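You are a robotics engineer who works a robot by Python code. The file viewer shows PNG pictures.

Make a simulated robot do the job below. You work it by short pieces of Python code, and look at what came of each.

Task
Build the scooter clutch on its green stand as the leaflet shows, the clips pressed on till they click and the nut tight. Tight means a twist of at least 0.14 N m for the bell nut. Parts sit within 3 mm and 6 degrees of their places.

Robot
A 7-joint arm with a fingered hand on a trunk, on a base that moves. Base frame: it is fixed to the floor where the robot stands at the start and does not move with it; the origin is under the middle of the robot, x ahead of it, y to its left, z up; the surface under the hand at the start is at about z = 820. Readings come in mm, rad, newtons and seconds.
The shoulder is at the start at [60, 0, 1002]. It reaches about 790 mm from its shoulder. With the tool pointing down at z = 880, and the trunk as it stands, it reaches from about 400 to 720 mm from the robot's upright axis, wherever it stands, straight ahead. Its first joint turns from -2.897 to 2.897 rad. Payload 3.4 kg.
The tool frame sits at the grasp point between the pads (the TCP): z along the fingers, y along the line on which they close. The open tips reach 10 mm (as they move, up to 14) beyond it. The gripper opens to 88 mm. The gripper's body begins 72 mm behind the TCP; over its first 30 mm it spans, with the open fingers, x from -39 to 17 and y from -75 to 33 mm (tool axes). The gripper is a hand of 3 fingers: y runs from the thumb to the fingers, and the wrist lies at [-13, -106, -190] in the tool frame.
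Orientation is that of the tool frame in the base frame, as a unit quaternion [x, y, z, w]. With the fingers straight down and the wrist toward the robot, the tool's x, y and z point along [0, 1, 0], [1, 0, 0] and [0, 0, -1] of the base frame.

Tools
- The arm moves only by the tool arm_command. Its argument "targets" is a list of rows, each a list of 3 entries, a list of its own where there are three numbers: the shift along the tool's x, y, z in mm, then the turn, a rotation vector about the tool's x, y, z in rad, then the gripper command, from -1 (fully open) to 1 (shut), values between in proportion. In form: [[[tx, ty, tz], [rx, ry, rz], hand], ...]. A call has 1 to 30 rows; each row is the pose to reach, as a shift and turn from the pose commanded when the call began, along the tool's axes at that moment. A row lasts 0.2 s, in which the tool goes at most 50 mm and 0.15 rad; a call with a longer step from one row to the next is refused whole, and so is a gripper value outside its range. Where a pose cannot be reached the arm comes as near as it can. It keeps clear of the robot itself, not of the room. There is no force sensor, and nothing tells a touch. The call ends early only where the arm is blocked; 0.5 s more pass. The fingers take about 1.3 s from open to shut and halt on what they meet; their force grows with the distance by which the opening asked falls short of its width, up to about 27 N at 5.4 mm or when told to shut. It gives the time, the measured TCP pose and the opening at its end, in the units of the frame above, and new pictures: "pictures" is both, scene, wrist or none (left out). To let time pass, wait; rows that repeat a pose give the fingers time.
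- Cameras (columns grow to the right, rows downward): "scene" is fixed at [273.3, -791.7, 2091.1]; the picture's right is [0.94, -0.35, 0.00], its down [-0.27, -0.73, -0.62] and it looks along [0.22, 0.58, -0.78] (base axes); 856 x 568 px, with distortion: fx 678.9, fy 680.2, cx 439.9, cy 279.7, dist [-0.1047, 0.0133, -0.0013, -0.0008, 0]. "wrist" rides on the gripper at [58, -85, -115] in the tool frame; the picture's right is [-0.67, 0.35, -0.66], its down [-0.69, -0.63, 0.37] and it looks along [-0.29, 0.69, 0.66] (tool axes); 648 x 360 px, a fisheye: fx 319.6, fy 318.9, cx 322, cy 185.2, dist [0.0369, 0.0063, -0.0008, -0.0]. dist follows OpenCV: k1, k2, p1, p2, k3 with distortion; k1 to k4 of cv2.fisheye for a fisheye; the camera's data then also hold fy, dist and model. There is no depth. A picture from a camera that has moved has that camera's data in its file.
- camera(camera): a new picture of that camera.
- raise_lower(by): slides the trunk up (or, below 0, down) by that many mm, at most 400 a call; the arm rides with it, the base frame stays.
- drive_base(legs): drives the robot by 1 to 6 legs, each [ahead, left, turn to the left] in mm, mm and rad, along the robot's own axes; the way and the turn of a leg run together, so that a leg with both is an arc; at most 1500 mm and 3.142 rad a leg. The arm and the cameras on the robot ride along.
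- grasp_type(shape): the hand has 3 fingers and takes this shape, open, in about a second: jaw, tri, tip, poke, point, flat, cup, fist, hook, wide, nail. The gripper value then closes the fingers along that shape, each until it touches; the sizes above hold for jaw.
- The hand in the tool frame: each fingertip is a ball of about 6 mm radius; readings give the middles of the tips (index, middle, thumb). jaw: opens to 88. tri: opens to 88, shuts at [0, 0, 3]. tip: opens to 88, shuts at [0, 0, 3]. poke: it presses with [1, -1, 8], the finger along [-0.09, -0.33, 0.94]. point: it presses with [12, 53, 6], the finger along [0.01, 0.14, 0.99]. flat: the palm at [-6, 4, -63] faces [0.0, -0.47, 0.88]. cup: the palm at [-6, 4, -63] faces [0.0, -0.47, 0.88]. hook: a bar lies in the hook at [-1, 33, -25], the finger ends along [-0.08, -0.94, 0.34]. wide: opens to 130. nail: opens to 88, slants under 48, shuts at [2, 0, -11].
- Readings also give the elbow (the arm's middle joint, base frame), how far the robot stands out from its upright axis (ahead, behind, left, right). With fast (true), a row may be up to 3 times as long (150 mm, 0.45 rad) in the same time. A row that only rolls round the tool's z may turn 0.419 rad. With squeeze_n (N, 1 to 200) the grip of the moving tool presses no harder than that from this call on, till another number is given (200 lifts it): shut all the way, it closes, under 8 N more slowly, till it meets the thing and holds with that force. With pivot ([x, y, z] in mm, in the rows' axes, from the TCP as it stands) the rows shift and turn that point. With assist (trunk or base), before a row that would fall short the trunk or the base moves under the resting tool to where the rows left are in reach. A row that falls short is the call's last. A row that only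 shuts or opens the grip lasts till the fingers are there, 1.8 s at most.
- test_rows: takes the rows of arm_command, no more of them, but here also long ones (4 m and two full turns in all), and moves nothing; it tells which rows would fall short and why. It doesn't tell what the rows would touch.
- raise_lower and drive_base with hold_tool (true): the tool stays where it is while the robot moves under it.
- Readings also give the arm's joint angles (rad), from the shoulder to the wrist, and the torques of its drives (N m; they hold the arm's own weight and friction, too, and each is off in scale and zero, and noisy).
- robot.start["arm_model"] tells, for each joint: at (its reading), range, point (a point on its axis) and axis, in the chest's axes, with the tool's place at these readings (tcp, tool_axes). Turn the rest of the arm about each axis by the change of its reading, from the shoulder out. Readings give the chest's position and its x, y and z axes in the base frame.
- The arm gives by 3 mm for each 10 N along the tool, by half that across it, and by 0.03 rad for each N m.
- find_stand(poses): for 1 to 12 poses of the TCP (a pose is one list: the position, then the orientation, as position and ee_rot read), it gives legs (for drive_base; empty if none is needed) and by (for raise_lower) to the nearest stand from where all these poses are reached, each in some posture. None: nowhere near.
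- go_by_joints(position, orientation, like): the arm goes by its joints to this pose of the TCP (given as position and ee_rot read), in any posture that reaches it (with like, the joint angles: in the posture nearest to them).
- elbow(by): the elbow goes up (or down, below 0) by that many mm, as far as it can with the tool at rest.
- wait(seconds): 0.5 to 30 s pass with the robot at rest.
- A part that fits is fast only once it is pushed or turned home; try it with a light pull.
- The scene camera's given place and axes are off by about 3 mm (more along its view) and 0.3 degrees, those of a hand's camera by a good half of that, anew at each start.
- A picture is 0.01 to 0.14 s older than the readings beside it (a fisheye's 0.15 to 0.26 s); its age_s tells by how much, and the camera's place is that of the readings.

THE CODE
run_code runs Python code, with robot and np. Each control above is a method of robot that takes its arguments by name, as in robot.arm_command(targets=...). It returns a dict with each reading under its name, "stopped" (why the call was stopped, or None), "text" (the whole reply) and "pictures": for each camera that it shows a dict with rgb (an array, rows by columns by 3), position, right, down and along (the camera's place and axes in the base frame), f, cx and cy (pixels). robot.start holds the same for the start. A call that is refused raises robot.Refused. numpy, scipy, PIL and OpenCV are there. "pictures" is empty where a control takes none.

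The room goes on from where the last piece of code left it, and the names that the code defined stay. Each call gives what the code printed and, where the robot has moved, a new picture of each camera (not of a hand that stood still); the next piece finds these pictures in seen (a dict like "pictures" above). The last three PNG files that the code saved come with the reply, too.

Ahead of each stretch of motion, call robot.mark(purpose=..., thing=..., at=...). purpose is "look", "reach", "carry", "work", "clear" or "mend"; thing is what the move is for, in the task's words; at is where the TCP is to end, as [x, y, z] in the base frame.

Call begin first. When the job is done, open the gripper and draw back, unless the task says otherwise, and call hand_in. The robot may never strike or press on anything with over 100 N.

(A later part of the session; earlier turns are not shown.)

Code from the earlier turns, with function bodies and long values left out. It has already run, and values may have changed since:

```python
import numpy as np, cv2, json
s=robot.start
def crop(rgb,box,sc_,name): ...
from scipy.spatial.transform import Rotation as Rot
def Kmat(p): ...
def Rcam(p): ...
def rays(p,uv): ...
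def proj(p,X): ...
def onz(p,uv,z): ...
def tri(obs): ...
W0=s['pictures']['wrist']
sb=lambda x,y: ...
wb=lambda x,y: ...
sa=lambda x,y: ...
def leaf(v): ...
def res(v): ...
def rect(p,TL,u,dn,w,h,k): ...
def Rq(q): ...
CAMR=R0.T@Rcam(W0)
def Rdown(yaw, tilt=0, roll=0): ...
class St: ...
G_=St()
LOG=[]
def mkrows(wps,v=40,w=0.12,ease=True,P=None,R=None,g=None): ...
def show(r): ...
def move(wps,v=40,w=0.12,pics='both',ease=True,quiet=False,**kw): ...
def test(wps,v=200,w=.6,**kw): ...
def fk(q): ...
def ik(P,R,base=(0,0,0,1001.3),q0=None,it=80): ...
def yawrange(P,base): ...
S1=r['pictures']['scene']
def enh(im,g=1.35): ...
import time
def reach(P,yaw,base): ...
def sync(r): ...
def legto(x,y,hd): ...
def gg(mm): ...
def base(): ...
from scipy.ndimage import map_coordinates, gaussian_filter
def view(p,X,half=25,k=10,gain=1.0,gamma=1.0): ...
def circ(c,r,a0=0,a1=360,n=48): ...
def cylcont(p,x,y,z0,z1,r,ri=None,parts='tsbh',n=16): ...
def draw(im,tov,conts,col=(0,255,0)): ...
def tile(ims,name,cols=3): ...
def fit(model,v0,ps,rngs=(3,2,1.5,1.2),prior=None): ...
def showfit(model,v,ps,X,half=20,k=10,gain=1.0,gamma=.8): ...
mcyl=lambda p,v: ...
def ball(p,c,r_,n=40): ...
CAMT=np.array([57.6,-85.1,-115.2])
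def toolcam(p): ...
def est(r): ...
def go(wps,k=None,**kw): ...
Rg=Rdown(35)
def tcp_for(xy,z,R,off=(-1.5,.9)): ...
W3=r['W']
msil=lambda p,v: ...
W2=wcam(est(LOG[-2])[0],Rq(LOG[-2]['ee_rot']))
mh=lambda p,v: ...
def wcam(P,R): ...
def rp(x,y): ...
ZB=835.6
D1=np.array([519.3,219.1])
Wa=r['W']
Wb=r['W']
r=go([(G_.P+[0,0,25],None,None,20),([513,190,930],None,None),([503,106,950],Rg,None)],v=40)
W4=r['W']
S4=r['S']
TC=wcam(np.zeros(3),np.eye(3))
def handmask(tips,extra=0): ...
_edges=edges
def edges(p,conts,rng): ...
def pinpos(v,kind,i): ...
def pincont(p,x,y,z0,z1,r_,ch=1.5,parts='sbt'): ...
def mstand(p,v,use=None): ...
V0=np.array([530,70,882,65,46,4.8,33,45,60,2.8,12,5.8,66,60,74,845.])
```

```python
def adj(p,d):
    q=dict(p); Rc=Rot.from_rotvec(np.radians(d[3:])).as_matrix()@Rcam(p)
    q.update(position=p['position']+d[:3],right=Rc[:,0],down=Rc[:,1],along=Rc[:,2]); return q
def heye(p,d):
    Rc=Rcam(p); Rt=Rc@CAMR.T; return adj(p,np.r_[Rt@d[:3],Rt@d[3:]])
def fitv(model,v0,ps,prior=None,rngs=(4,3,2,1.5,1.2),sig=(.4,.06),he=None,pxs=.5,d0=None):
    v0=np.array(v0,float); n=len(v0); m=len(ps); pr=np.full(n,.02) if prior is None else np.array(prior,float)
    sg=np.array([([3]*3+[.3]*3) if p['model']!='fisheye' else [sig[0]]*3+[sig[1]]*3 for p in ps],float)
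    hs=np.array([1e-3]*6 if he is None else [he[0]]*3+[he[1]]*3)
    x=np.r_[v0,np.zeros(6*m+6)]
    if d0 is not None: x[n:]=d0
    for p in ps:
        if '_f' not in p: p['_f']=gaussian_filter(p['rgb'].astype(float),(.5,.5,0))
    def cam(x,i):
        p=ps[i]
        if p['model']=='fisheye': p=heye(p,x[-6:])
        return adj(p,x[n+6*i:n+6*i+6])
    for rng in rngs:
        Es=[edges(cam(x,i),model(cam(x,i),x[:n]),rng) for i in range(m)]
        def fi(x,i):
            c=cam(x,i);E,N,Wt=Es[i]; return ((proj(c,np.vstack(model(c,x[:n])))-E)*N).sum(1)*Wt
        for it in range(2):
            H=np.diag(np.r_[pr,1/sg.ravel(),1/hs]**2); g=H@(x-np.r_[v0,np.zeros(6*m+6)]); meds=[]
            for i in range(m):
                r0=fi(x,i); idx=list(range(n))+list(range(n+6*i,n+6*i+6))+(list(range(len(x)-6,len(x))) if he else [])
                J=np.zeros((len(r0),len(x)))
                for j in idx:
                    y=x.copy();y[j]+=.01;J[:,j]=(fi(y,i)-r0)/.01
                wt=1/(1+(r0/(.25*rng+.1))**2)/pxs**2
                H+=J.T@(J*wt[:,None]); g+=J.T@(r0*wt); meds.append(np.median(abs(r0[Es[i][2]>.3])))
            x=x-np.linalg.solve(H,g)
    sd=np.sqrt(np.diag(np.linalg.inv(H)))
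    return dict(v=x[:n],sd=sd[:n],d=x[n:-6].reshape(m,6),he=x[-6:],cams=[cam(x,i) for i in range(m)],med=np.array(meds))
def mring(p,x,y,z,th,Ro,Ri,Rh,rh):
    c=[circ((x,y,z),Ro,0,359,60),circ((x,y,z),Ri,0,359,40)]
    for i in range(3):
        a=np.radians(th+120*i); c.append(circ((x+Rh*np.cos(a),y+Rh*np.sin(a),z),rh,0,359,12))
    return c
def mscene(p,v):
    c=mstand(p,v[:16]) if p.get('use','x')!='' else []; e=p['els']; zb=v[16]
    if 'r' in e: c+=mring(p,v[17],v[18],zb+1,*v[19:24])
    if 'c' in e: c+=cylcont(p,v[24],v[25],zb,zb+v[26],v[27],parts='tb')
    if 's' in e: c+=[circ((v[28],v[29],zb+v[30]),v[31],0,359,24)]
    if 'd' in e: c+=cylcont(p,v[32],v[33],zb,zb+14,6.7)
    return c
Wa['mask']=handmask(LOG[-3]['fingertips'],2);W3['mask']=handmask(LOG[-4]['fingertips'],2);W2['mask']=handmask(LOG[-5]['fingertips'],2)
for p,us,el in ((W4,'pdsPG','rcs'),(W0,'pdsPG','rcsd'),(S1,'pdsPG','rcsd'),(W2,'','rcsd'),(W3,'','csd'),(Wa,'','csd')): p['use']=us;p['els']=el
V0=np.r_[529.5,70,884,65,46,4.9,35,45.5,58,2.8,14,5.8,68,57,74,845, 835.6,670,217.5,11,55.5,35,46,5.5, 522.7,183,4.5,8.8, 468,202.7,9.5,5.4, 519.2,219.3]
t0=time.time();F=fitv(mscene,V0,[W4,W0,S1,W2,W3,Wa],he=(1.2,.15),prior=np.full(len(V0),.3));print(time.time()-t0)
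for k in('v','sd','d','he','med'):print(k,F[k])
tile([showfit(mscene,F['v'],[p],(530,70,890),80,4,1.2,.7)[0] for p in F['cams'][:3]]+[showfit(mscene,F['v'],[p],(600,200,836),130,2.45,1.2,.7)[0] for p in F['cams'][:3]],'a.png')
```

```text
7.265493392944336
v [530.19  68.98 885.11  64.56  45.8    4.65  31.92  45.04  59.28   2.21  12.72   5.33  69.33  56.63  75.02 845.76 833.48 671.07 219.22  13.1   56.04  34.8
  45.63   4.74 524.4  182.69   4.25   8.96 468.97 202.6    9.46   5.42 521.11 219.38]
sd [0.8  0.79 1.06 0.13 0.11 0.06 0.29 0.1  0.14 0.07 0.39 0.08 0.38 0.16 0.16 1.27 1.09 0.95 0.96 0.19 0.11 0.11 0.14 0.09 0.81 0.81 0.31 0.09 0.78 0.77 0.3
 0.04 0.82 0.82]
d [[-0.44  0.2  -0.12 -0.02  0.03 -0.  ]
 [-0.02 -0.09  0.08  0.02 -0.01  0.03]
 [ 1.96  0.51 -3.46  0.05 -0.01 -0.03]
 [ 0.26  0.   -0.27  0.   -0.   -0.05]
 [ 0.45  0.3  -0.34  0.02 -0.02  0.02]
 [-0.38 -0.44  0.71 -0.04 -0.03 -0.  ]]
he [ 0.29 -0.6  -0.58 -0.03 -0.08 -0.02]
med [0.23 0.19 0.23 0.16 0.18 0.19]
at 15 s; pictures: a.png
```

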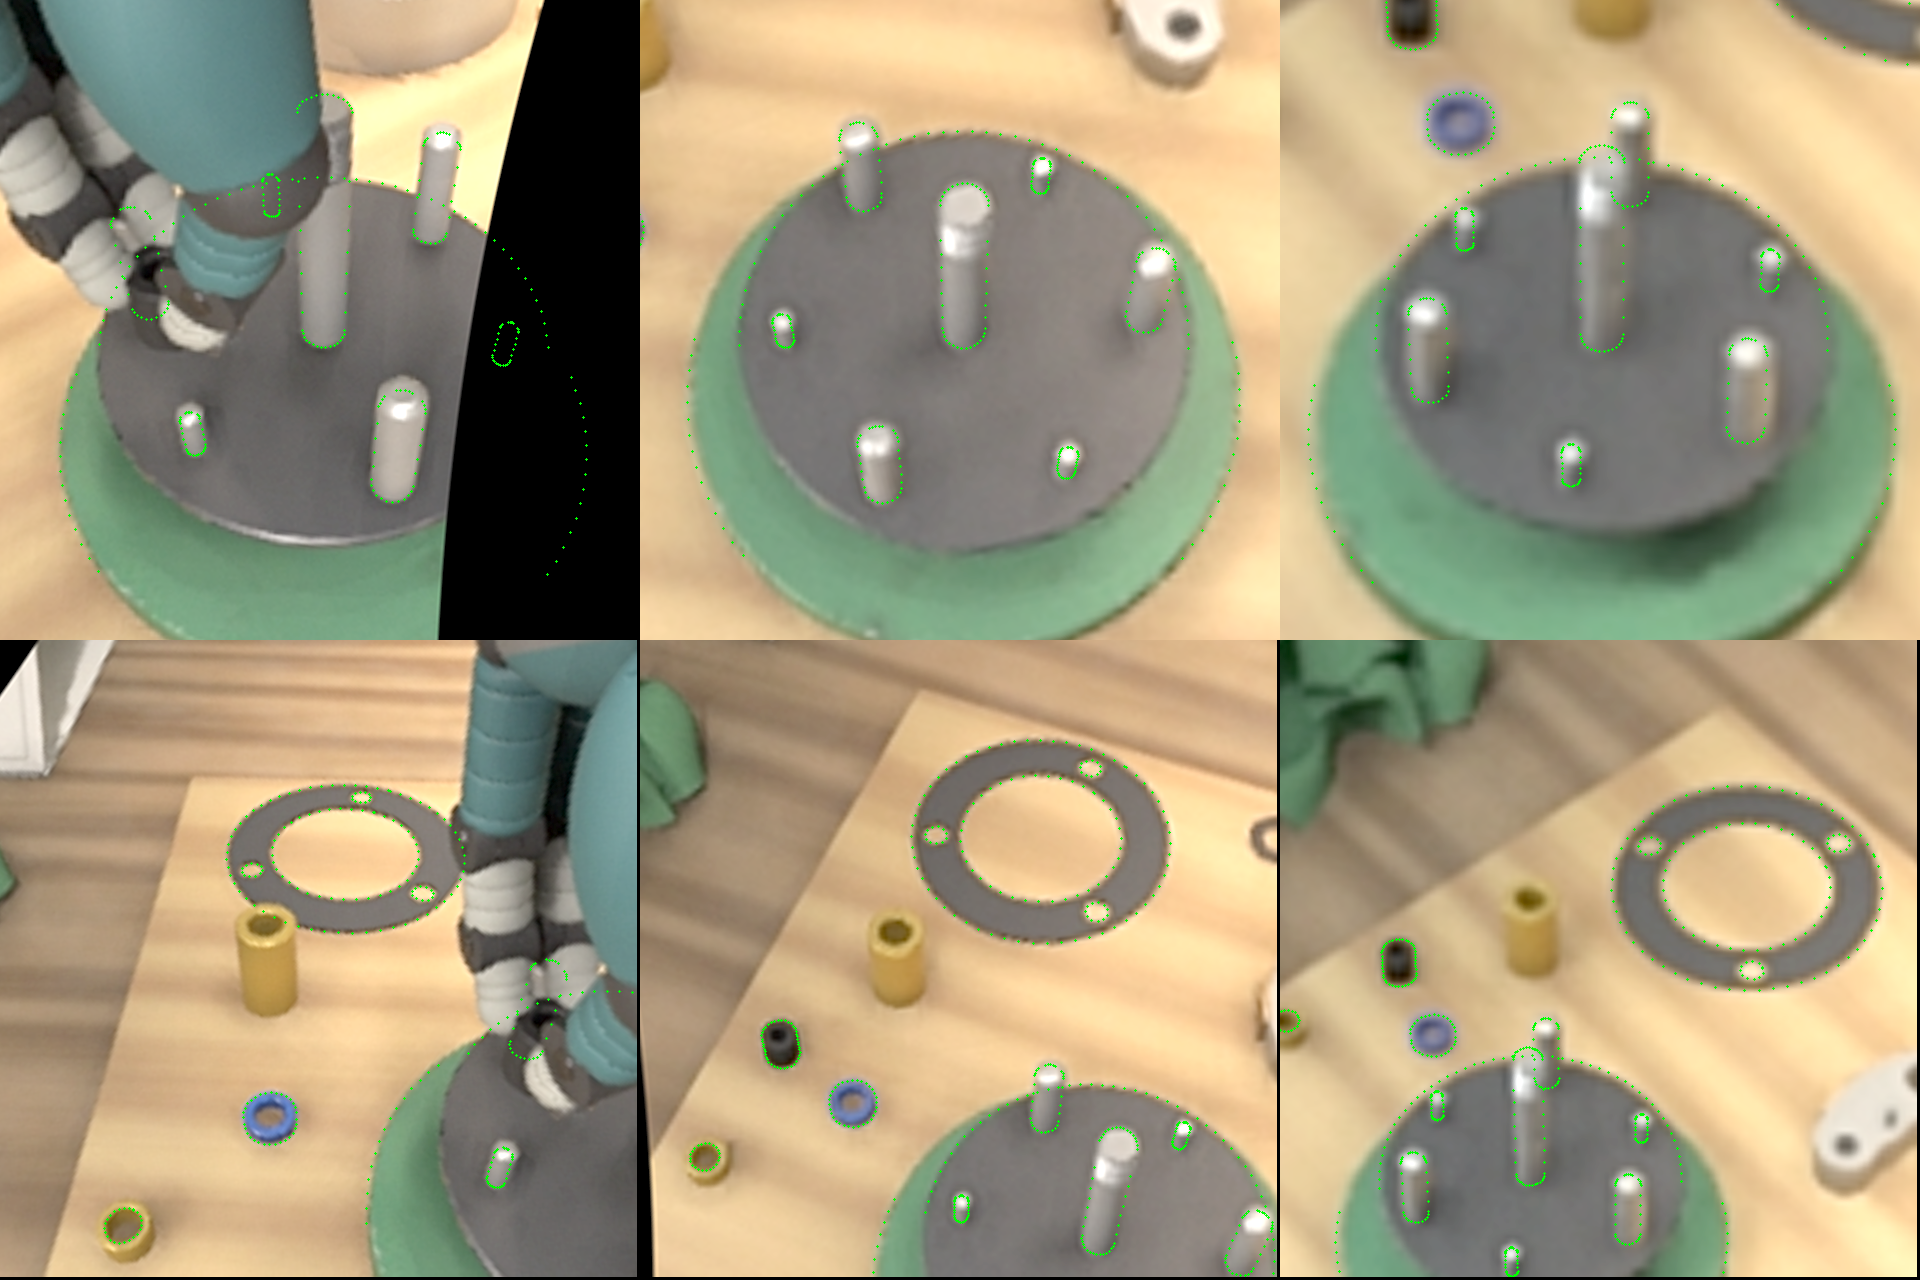

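```python
def setf(p,clip=190):
    p['_f']=gaussian_filter(np.log(np.minimum(p['rgb'].astype(float),clip)+30)*110,(.5,.5,0)); return p
for p in (W4,W2,W3,Wa,Wb): setf(p,255)
def vtool(p):
    q=wcam(np.zeros(3),Rdown(0)); q['rgb']=p['rgb']; return setf(q,255)   # frame: x=tool y, y=tool x, z up
def toolpose(c):
    R=Rcam(c)@CAMR.T; return c['position']-R@CAMT,R
def arcs(p,x,y,z0,z1,r_,spec):
    az=np.degrees(np.arctan2(p['position'][1]-y,p['position'][0]-x)); out=[]
    for k,a0,a1 in spec:
        if k=='b': out.append(circ((x,y,z0),r_,az+a0,az+a1,8))
        elif k=='t': out.append(circ((x,y,z1),r_,az+a0,az+a1,8))
        elif k=='s':
            a=np.radians(az+a0); out.append(np.array([[x+r_*np.cos(a),y+r_*np.sin(a),z] for z in np.linspace(z0+1,z0+(z1-z0)*a1,8)]))
    return out
mheld=lambda p,v: arcs(p,v[0],v[1],v[2],v[2]+14,6.7,[('b',-85,-20),('s',-90,.7),('t',165,215)])
ims=[]
qa=vtool(Wa); v,e=fit(msil,[1,-1,-14.5,14,6.7],[qa],prior=[0,0,50,50,50]);print(v,e); ims+=showfit(msil,v,[qa],(0,-1,-6),18,14,1.6,.6)
for p in (Wb,W4):
    q=vtool(p); v1,e=fit(mheld,[v[0]-1.8,v[1]-1,-14.5],[q],rngs=(1.5,1.2,1),prior=[0,0,50]);print(v1,e); ims+=showfit(mheld,v1,[q],(0,-1,-6),18,14,1.6,.6)
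tile(ims,'a.png')
F=fitv(mscene,F['v'],[W4,W0,S1,W2,W3,Wa],prior=np.full(len(V0),.3))
for k in('v','d','med'):print(k,F[k])
print(toolpose(F['cams'][5])[0],toolpose(F['cams'][0])[0],G_.P,pinpos(F['v'],'d',0))
```

```text
[  2.65  -1.24 -14.5   14.     6.7 ] 0.10524982542639034
[  1.16  -1.83 -14.5 ] 0.09871413475753625
[  0.82  -1.98 -14.5 ] 0.1670492069547836
v [530.86  68.96 883.99  64.6   45.86   4.69  32.06  45.06  59.15   2.28  12.96   5.36  69.55  56.71  75.06 844.8  832.28 672.06 219.43  13.07  56.02  34.95
  45.68   4.9  525.21 182.92   4.09   8.91 469.68 202.91   9.43   5.37 521.93 219.71]
d [[-0.46  0.08 -0.07 -0.04  0.02 -0.01]
 [ 0.04 -0.17  0.01 -0.01 -0.01  0.02]
 [ 1.76  0.31 -3.43  0.03 -0.02 -0.07]
 [ 0.32 -0.06 -0.18 -0.01 -0.02 -0.05]
 [ 0.43  0.42 -0.32  0.03 -0.01  0.02]
 [-0.42 -0.29  0.67 -0.03 -0.03  0.  ]]
med [0.22 0.18 0.22 0.14 0.18 0.2 ]
[517.03 219.04 848.93] [501.41 106.97 948.67] [501.9  106.97 948.77] [505.83 106.43]
at 15 s; pictures: a.png
```

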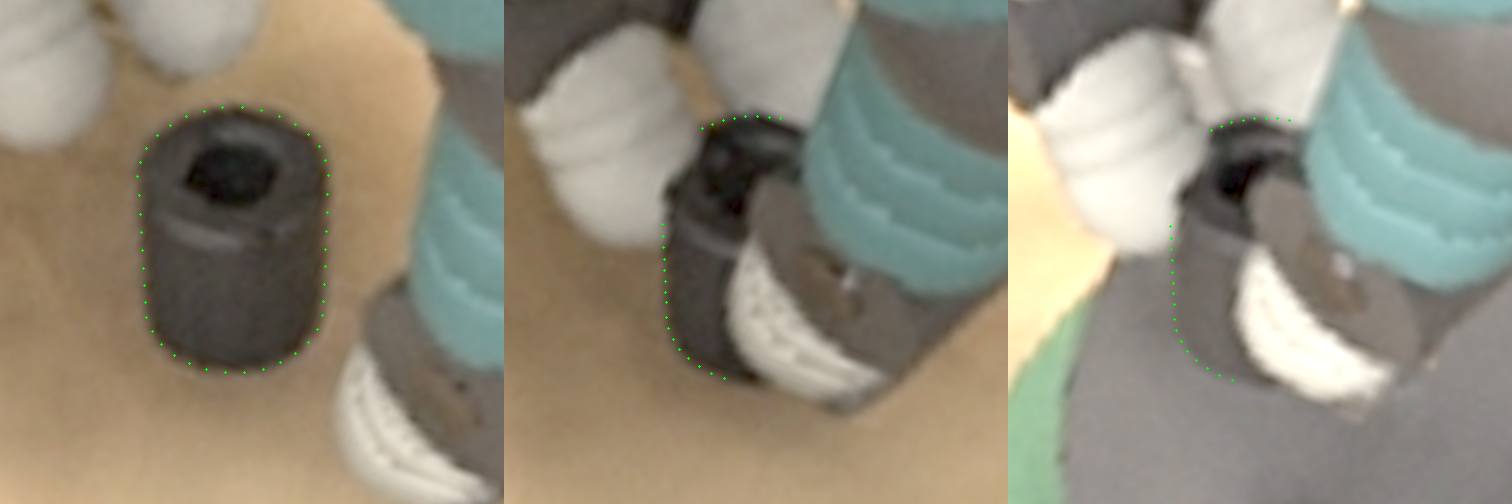

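```python
VS=F['v'][:16].copy(); VSC=F['v'].copy()
q=vtool(W4); hv,e=fit(mheld,[2.2,-3,-16.65],[q],rngs=(1.5,1.2,1),prior=[0,0,50]);print(hv)
def heldw(hv,R): return R@np.array([hv[1],hv[0],-hv[2]])   # offset of held point from TCP in base axes
tgt=np.r_[pinpos(VS,'d',0),904.5]-heldw(hv,Rg)
G_.P=(G_.P+toolpose(F['cams'][0])[0])/2
r=go([(tgt,Rg,None)],v=16); W5=setf(r['W'],200); W5['mask']=handmask(r['fingertips'],2); W5['use']='pdsPG';W5['els']='rcs'
F=fitv(mscene,VSC,[W5,W4,W0,S1,W2,W3,Wa],prior=np.full(len(V0),.3))
for k in('v','d','med'):print(k,F[k])
c=F['cams'][0];Pe,Re=toolpose(c); q=vtool(W5); hv,e=fit(mheld,hv,[q],rngs=(1.5,1.2,1),prior=[0,0,50]);print(hv)
print('held',Pe+heldw(hv,Re),'pin',pinpos(F['v'],'d',0))
tile(showfit(mscene,F['v'],[c],(515,90,895),60,8,1.3,.7)+showfit(mscene,F['v'],[c],(505,106,900),24,20,1.3,.7),'a.png')
```

```text
[  2.48  -2.93 -16.65]
t 16.3 aim [502.12 107.4  921.15] est-aim [ 0.91  0.44 -0.05] rd-cam [-0.65  0.72  1.2 ] rerr [ 0.    0.   -0.03] gap 6.0 None
   tips [[6.4, 7.8, 3.0], [-9.5, 7.1, 3.2], [0.3, -9.1, 2.6]] q [-0.159, -0.105, 0.183, 2.297, -0.204, 0.314, 0.312] tau [-0.1, -5.29, -0.27, -4.49, -0.07, -0.41, 0.06]
v [531.32  68.84 882.09  64.55  46.01   4.82  35.35  45.25  59.2    2.43  12.2    5.49  70.09  57.11  74.93 845.33 831.69 672.1  219.44  13.08  56.09  34.98
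  45.75   4.92 525.2  182.95   4.25   8.88 469.79 202.92   9.03   5.4  521.97 219.79]
d [[ 0.58  0.04  1.67 -0.06 -0.05 -0.  ]
 [-0.82  0.   -1.15  0.04 -0.04 -0.06]
 [ 0.19 -0.3  -0.01 -0.03  0.01  0.05]
 [ 3.56  2.82 -1.38 -0.09  0.03 -0.03]
 [ 0.29 -0.06 -0.37 -0.01  0.02 -0.05]
 [ 0.29  0.48 -0.51  0.03  0.    0.03]
 [-0.6  -0.22  0.44 -0.02 -0.01  0.  ]]
med [0.2  0.21 0.19 0.22 0.15 0.2  0.22]
[  2.56  -2.47 -16.65]
held [506.69 106.9  906.23] pin [506.18 106.46]
at 16 s; pictures: scene, wrist, a.png
```

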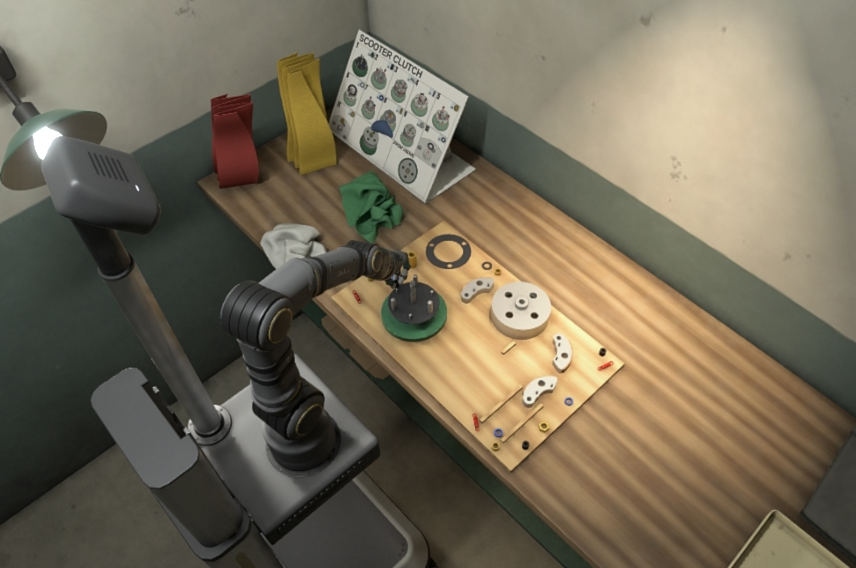

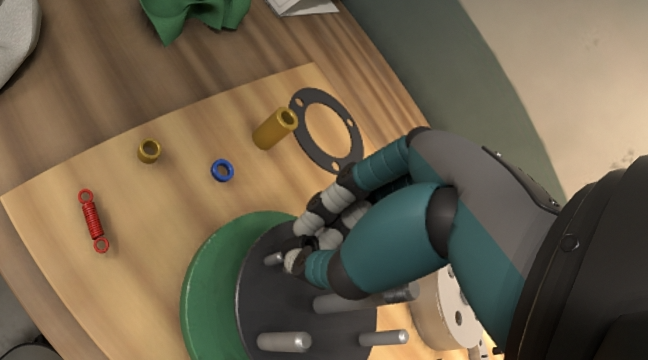

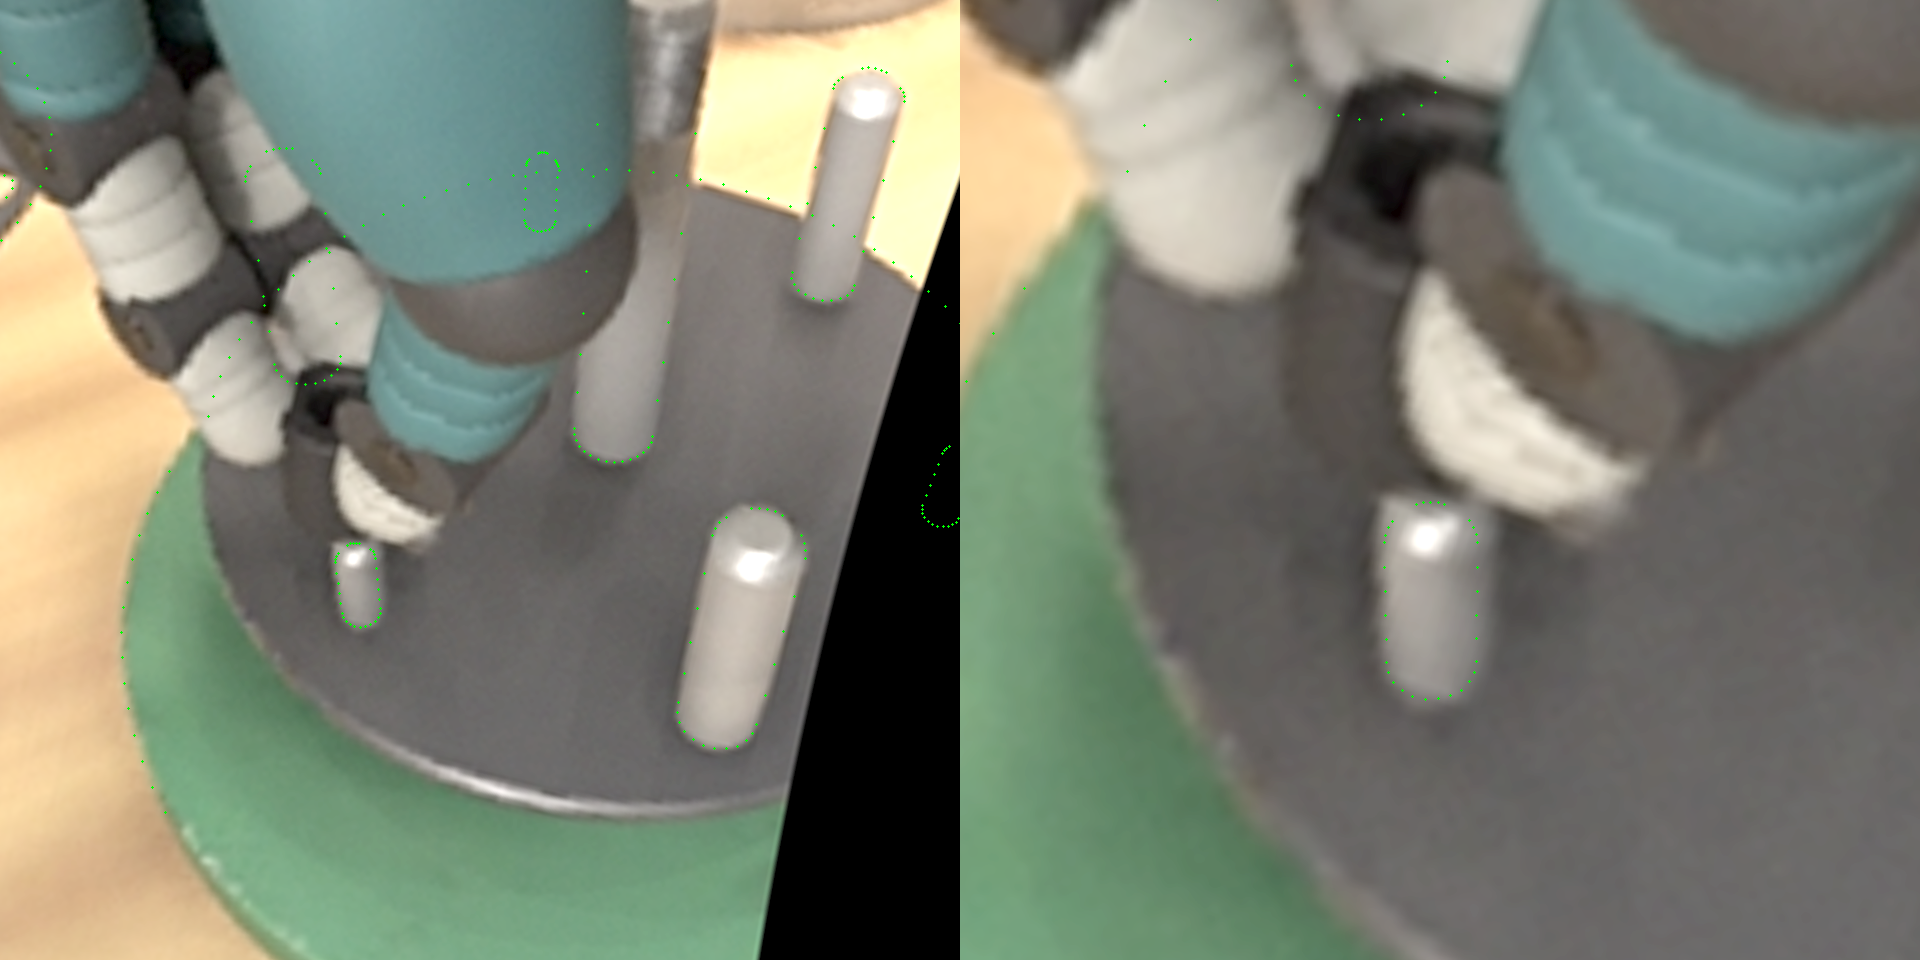

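```python
def snap(clip=230,scene=False):
    time.sleep(.3)
    rr=robot.camera(camera='wrist'); p=rr['pictures']['wrist']
    R=Rq(rr['ee_rot']) if 'ee_rot' in rr else G_.R
    e,d=est(rr) if 'position' in rr else (p['position']-R@CAMT,None)
    q=wcam(e,Rot.from_matrix([R,Rcam(p)@CAMR.T]).mean().as_matrix()); q['rgb']=p['rgb']; setf(q,clip)
    q['tips']=rr.get('fingertips',G_.last['fingertips']); q['mask']=handmask(q['tips'],2); q['Pe']=e; q['rr']=rr
    return q
W5b=snap(200); print({k:v for k,v in W5b['rr'].items() if k not in('pictures','text')}); print(W5b['Pe'],G_.P,W5b['rr']['pictures']['wrist']['position'],r['pictures']['wrist']['position'])
W5b['use']='pdsPG';W5b['els']='rcs'
Wb['mask']=handmask(LOG[-3]['fingertips'],2); Wb['use']='';Wb['els']='cs'
import inspect
def fitv(model,v0,ps,prior=None,rngs=(4,3,2,1.5,1.2),sig=(.4,.06),he=None,pxs=.5,d0=None):
    v0=np.array(v0,float); n=len(v0); m=len(ps); pr=np.full(n,.02) if prior is None else np.array(prior,float)
    sg=np.array([([3]*3+[.3]*3) if p['model']!='fisheye' else [p.get('sig',sig)[0]]*3+[p.get('sig',sig)[1]]*3 for p in ps],float)
    hs=np.array([1e-3]*6 if he is None else [he[0]]*3+[he[1]]*3)
    x=np.r_[v0,np.zeros(6*m+6)]
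    if d0 is not None: x[n:]=d0
    for p in ps:
        if '_f' not in p: setf(p,255)
    def cam(x,i):
        p=ps[i]
        if p['model']=='fisheye': p=heye(p,x[-6:])
        return adj(p,x[n+6*i:n+6*i+6])
    free=[j for j in range(n) if pr[j]<40]
    for rng in rngs:
        Es=[edges(cam(x,i),model(cam(x,i),x[:n]),rng) for i in range(m)]
        def fi(x,i):
            c=cam(x,i);E,N,Wt=Es[i]; return ((proj(c,np.vstack(model(c,x[:n])))-E)*N).sum(1)*Wt
        for it in range(2):
            H=np.diag(np.r_[pr,1/sg.ravel(),1/hs]**2); g=H@(x-np.r_[v0,np.zeros(6*m+6)]); meds=[]
            for i in range(m):
                r0=fi(x,i); idx=free+list(range(n+6*i,n+6*i+6))+(list(range(len(x)-6,len(x))) if he else [])
                J=np.zeros((len(r0),len(x)))
                for j in idx:
                    y=x.copy();y[j]+=.01;J[:,j]=(fi(y,i)-r0)/.01
                wt=1/(1+(r0/(.25*rng+.1))**2)/pxs**2
                H+=J.T@(J*wt[:,None]); g+=J.T@(r0*wt); meds.append(np.median(abs(r0[Es[i][2]>.3])))
            x=x-np.linalg.solve(H,g)
    sd=np.sqrt(np.diag(np.linalg.inv(H)))
    return dict(v=x[:n],sd=sd[:n],d=x[n:-6].reshape(m,6),he=x[-6:],cams=[cam(x,i) for i in range(m)],med=np.array(meds))
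for p in (W2,W3,W4,W5,Wa): p['sig']=(2,.1)
V1=F['v'].copy(); V1[9]=2.9;V1[10]=14
F=fitv(mscene,V1,[W5b,W5,W4,W0,S1,W2,W3,Wa,Wb],prior=np.full(len(V0),.3))
for k in('v','sd','d','med'):print(k,F[k])
c=F['cams'][0];Pe,Re=toolpose(c); zb=F['v'][16]-toolpose(F['cams'][-1])[0][2]
q=vtool(W5b); hv,e=fit(mheld,[1.5,-2,zb],[q],rngs=(1.5,1.2,1),prior=[0,0,50]);print(hv)
print('held',Pe+heldw(hv,Re),'pin',pinpos(F['v'],'d',0))
tile(showfit(mscene,F['v'],[c],(505,106,900),20,20,1.3,.7)+showfit(mheld,hv,[q],(0,-1,-12),20,20,1.6,.6),'a.png')
```

```text
{'stopped': None, 'taken': ''}
[503.35 107.51 920.5 ] [502.48 107.57 921.13] [ 400.6  105.9 1035.7] [ 400.6  105.9 1035.7]
v [531.67  68.85 880.56  64.5   46.06   4.85  35.46  45.28  59.16   2.53  11.39   5.52  70.26  57.03  74.77 844.95 830.7  672.29 219.36  13.05  56.16  34.99
  45.8    4.93 525.38 183.     4.36   8.84 470.07 203.02   8.72   5.41 522.16 219.89]
sd [0.32 0.27 0.41 0.05 0.09 0.03 0.15 0.09 0.11 0.05 0.35 0.05 0.23 0.14 0.14 0.58 0.47 0.49 0.33 0.13 0.1  0.08 0.12 0.07 0.34 0.28 0.22 0.06 0.3  0.29 0.23
 0.03 0.34 0.31]
d [[-0.15  0.14  1.13 -0.05 -0.06  0.01]
 [ 0.58  0.43  0.72 -0.11 -0.05 -0.08]
 [-1.02  0.05 -2.95  0.07 -0.18 -0.1 ]
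 [ 0.24 -0.32 -0.32 -0.05  0.03  0.02]
 [ 4.19  1.96 -2.06 -0.08  0.05 -0.02]
 [ 0.61  0.09 -1.79  0.   -0.   -0.08]
 [ 0.56  0.69 -1.86 -0.01 -0.03  0.02]
 [-0.83 -0.06  0.03 -0.01 -0.03 -0.02]
 [-0.18  0.09 -0.49  0.02  0.04  0.01]]
med [0.18 0.19 0.17 0.2  0.21 0.13 0.18 0.18 0.14]
[  2.95  -2.69 -17.14]
held [507.28 107.04 904.59] pin [506.57 106.53]
at 16 s; pictures: a.png
```

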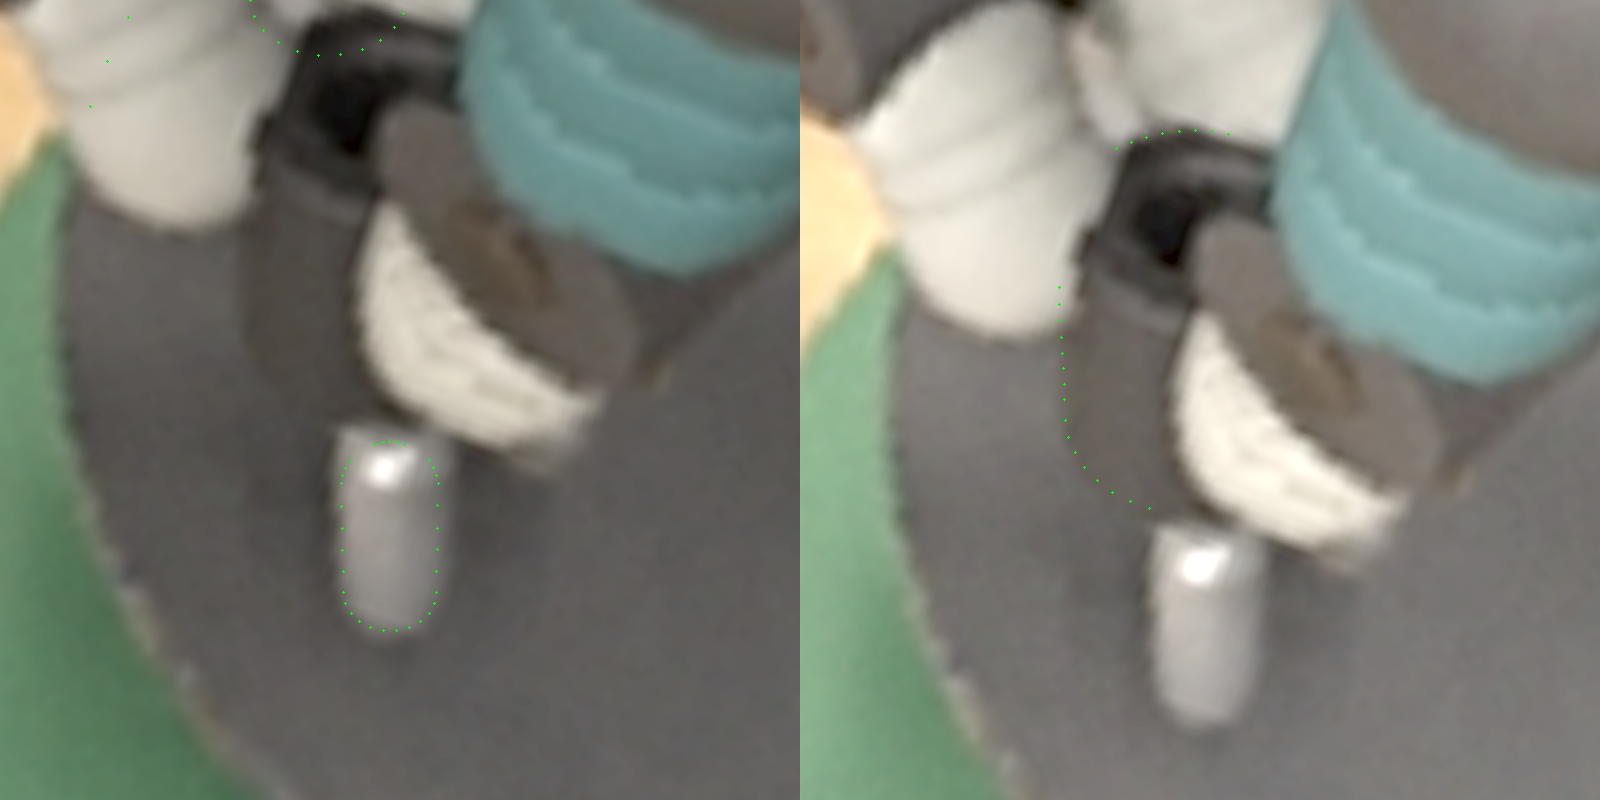

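```python
ims=[]
for c in (F['cams'][0],F['cams'][2]):
    im=cv2.resize(np.ascontiguousarray(c['rgb'][50:360,120:430]),None,fx=3.2,fy=3.2,interpolation=cv2.INTER_CUBIC)
    im=((im/255.)**.7*255).astype(np.uint8)
    ims.append(draw(im,lambda P:(proj(c,P)-[120,50]+.5)*3.2-.5,mscene(c,F['v'])))
tile(ims,'a.png')
for rr in LOG[-7:]:
    b=rr['robot x, y, heading']; ch=np.array(rr['chest position']); A=np.array(rr['chest axes']).T
    x,Rx,_,_=fk(np.array(rr['joint angles'])); R=Rq(rr['ee_rot'])
    print(rr['position'],(rr['pictures']['wrist']['position']-R@CAMT).round(1),(ch+A@x).round(1),ch,rr['trunk travel left (down, up)'],b)
```

```text
Traceback (most recent call last):
  File "code26", line 11, in <module>
    print(rr['position'],(rr['pictures']['wrist']['position']-R@CAMT).round(1),(ch+A@x).round(1),ch,rr['trunk travel left (down, up)'],b)
                          ~~~~~~~~~~~~~~^^^^^^^^^
KeyError: 'wrist'
at 16 s; pictures: a.png
```

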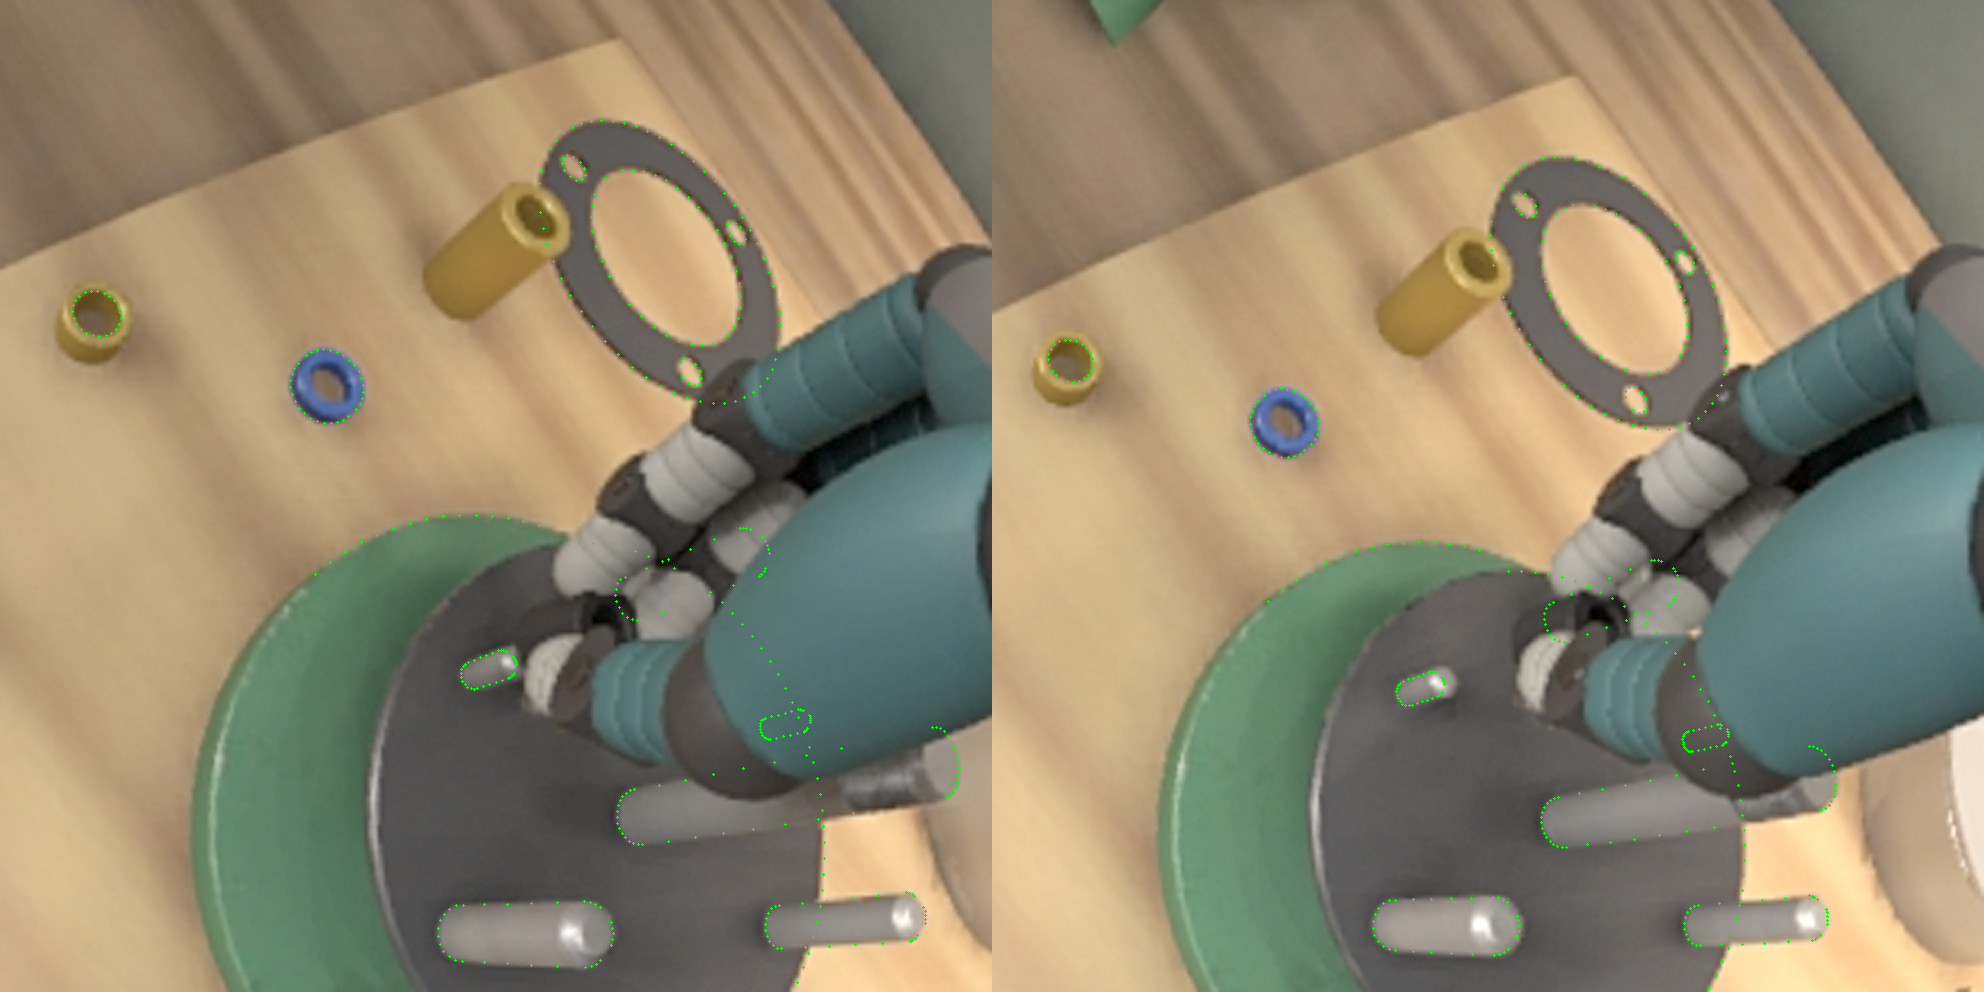

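```python
for rr in [s]+LOG:
    b=rr['robot x, y, heading']; ch=np.array(rr['chest position']); A=np.array(rr['chest axes']).T
    x,Rx,_,_=fk(np.array(rr['joint angles'])); R=Rq(rr['ee_rot'])
    print(rr['position'],(rr['pictures']['wrist']['position']-R@CAMT).round(1) if 'wrist' in rr['pictures'] else None,(ch+A@x).round(1),ch,rr['trunk travel left (down, up)'],rr['joint angles'])
print([toolpose(c)[0] for c in F['cams']])
```

```text
[456.8, -79.2, 1200.9] [ 458.4  -79.  1199.8] [ 458.5  -78.9 1201.3] [  -0.6    1.2 1001.3] [-475.0, 115.0] [0.246, -0.049, -0.056, 1.309, 0.187, 1.262, -0.304]
[604.5, 477.0, 1077.7] [ 604.3  476.9 1077.6] [ 604.9  475.4 1078.7] [  -0.2    0.2 1002.2] [-475.0, 115.0] [-0.681, 0.885, 0.25, 0.693, -0.946, 0.469, 0.698]
[534.8, 498.0, 1077.4] None [ 536.   497.4 1078.9] [ 163.9 -176.2 1001.8] [-475.0, 115.0] [-0.681, 0.887, 0.251, 0.688, -0.944, 0.471, 0.693]
[492.6, 185.2, 974.5] [492.5 184.3 975.7] [493.  184.8 976.2] [ 163.5 -176.6 1001.8] [-475.0, 115.0] [-0.276, -0.005, 0.265, 2.0, -0.375, 0.559, 0.592]
[516.0, 219.0, 876.9] [516.7 219.6 876.1] [517.6 218.9 877. ] [ 163.7 -176.5 1001.8] [-475.0, 115.0] [-0.408, 0.312, 0.15, 1.958, -0.778, 0.346, 0.998]
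[516.7, 218.8, 848.8] [517.2 218.7 848.3] [516.4 219.  849.5] [ 163.7 -176.4 1001.8] [-475.0, 115.0] [-0.492, 0.37, 0.059, 1.977, -0.901, 0.278, 1.141]
[516.8, 218.8, 849.0] [517.2 218.6 848.4] [516.4 219.  849.5] [ 163.7 -176.4 1001.8] [-475.0, 115.0] [-0.492, 0.37, 0.059, 1.977, -0.901, 0.278, 1.141]
[502.5, 107.1, 948.7] [500.4 107.7 947.8] [501.1 106.  948.3] [ 163.5 -176.7 1001.8] [-475.0, 115.0] [-0.183, -0.169, 0.155, 2.265, -0.136, 0.405, 0.243]
[502.7, 108.2, 921.7] [503.3 107.5 920.5] [503.5 107.9 921.4] [ 163.6 -176.7 1001.8] [-475.0, 115.0] [-0.159, -0.105, 0.183, 2.297, -0.204, 0.314, 0.312]
[array([503.31, 107.57, 921.73]), array([503.17, 107.66, 921.94]), array([501.24, 106.99, 946.14]), array([ 458.62,  -79.41, 1199.48]), array([ 295.59, -719.87, 1952.58]), array([493.14, 184.69, 973.3 ]), array([517.11, 219.92, 874.53]), array([516.63, 219.27, 848.31]), array([516.97, 219.26, 847.84])]
at 16 s; pictures: none, as the robot has not moved
```

```python
S5=robot.camera(camera='scene')['pictures']['scene']; dS=F['d'][4]
S5a=adj(S5,dS); S1a=adj(S1,dS); pin=pinpos(F['v'],'d',0)
ims=[]
for p in (S5a,S1a):
    im,tov,_=view(p,(*pin,900),30,12,2,.6); ims.append(im.copy())
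    ims.append(draw(im,tov,cylcont(p,*pin,880.5,894.5,2.9)+cylcont(p,507.3,107,904.6,918.6,6.7)))
tile(ims,'a.png',2)
```

```text
at 16 s; pictures: a.png
```

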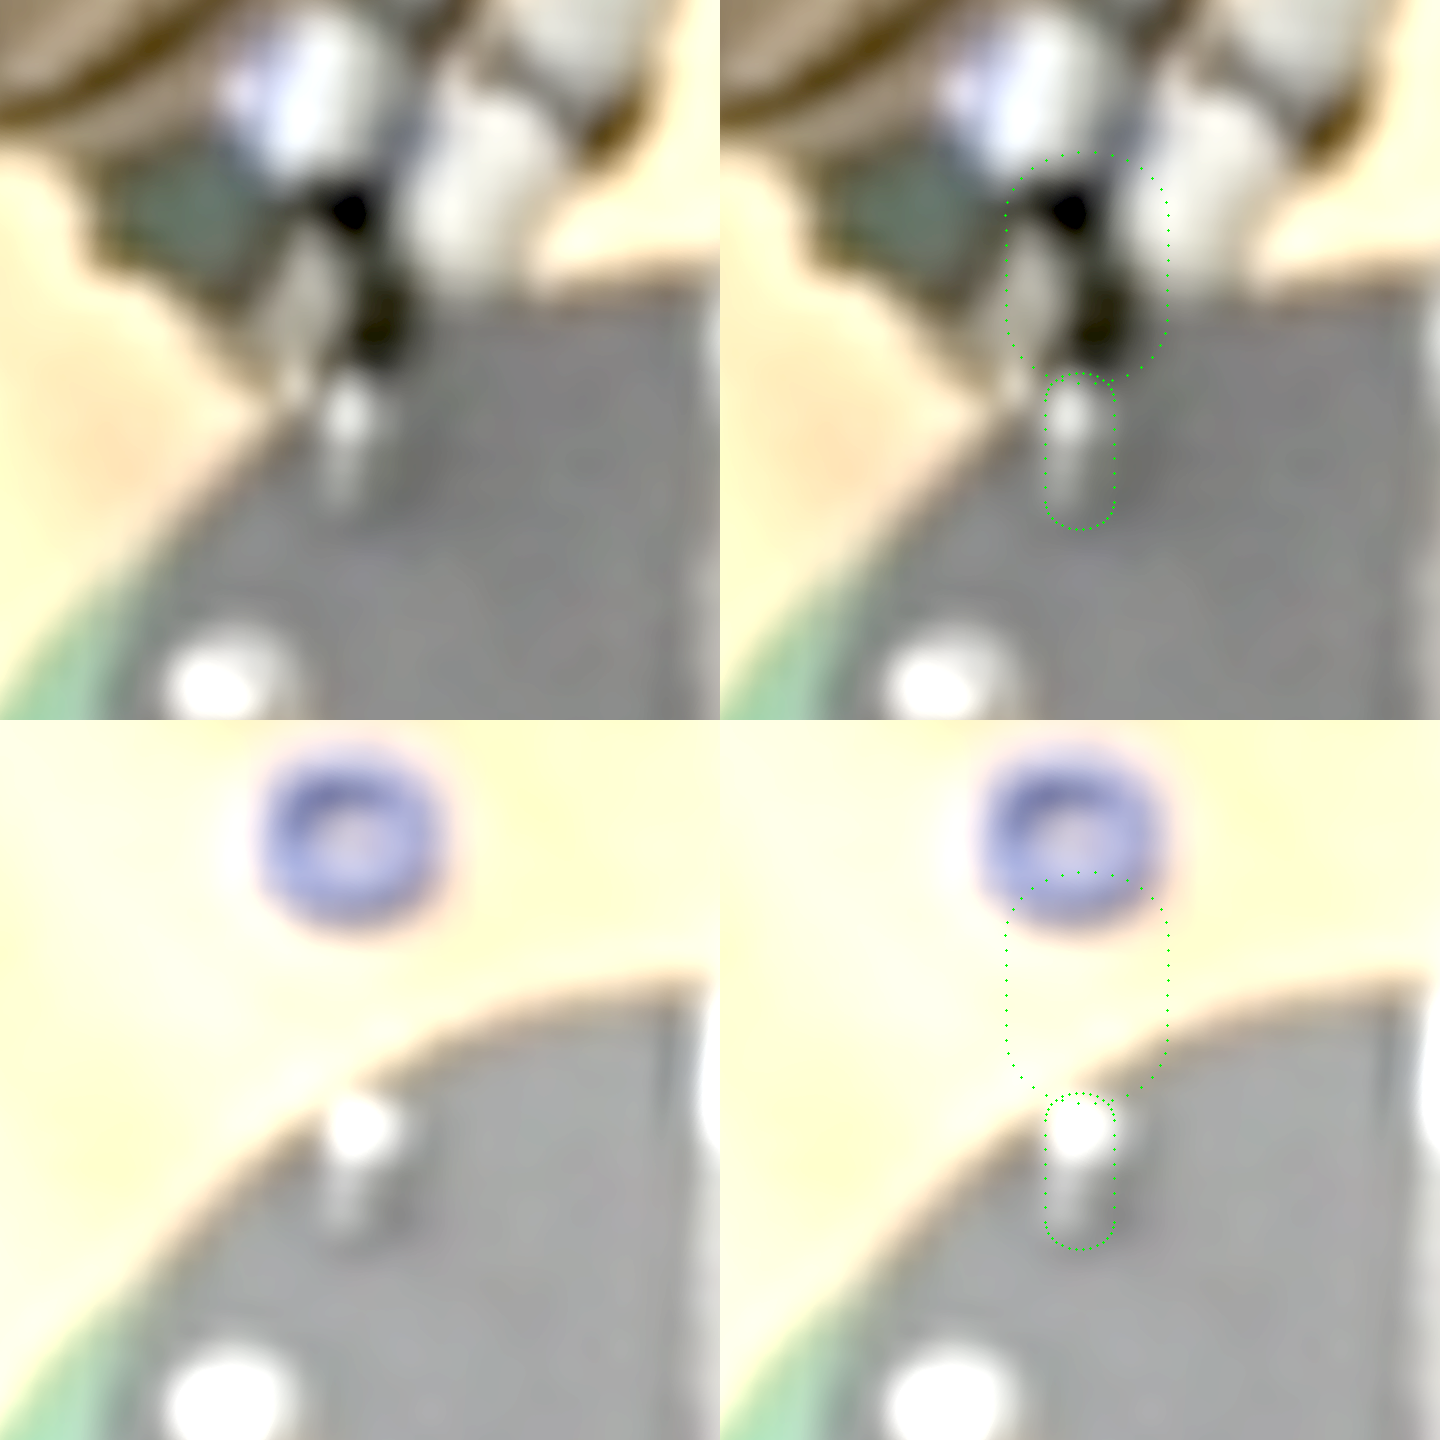

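```python
r=go([(G_.P+[0,-.5,-5],None,None,5),(G_.P+[0,-.5,-16],None,None,3)],k=0,ease=False); W6=setf(r['W'],200)
W6['mask']=handmask(r['fingertips'],2);W6['use']='psPG';W6['els']='rcs'
VSC=F['v'].copy()
def locate(W,model=None,v=None,sig=(2,.15),rngs=(4,3,2,1.5,1.2)):
    f=fitv(model or mscene,VSC if v is None else v,[W],prior=np.full(len(VSC if v is None else v),100),sig=sig,rngs=rngs); c=f['cams'][0]; print('locate d',f['d'][0],'med',f['med'],'TCP',toolpose(c)[0]); return c
c=locate(W6)
tile([view(vtool(p),(0,-1,-12),22,18,1.6,.6)[0] for p in (W5b,W6)],'a.png')
```

```text
t 17.7 aim [502.48 107.07 905.13] est-aim [ 0.51 -1.38  5.6 ] rd-cam [ 1.02 -0.6  -0.26] rerr [ 0.2  -0.36 -0.12] gap 6.4 None
   tips [[4.9, 7.5, 2.7], [-9.4, 6.5, 3.2], [0.8, -10.2, 1.4]] q [-0.145, -0.087, 0.194, 2.321, -0.246, 0.267, 0.353] tau [-0.44, -2.31, -0.18, -1.25, 0.02, 0.45, -0.07]
locate d [ 0.44  1.07 -2.15 -0.09 -0.02 -0.05] med [0.21] TCP [503.46 106.52 908.61]
at 18 s; pictures: scene, wrist, a.png
```

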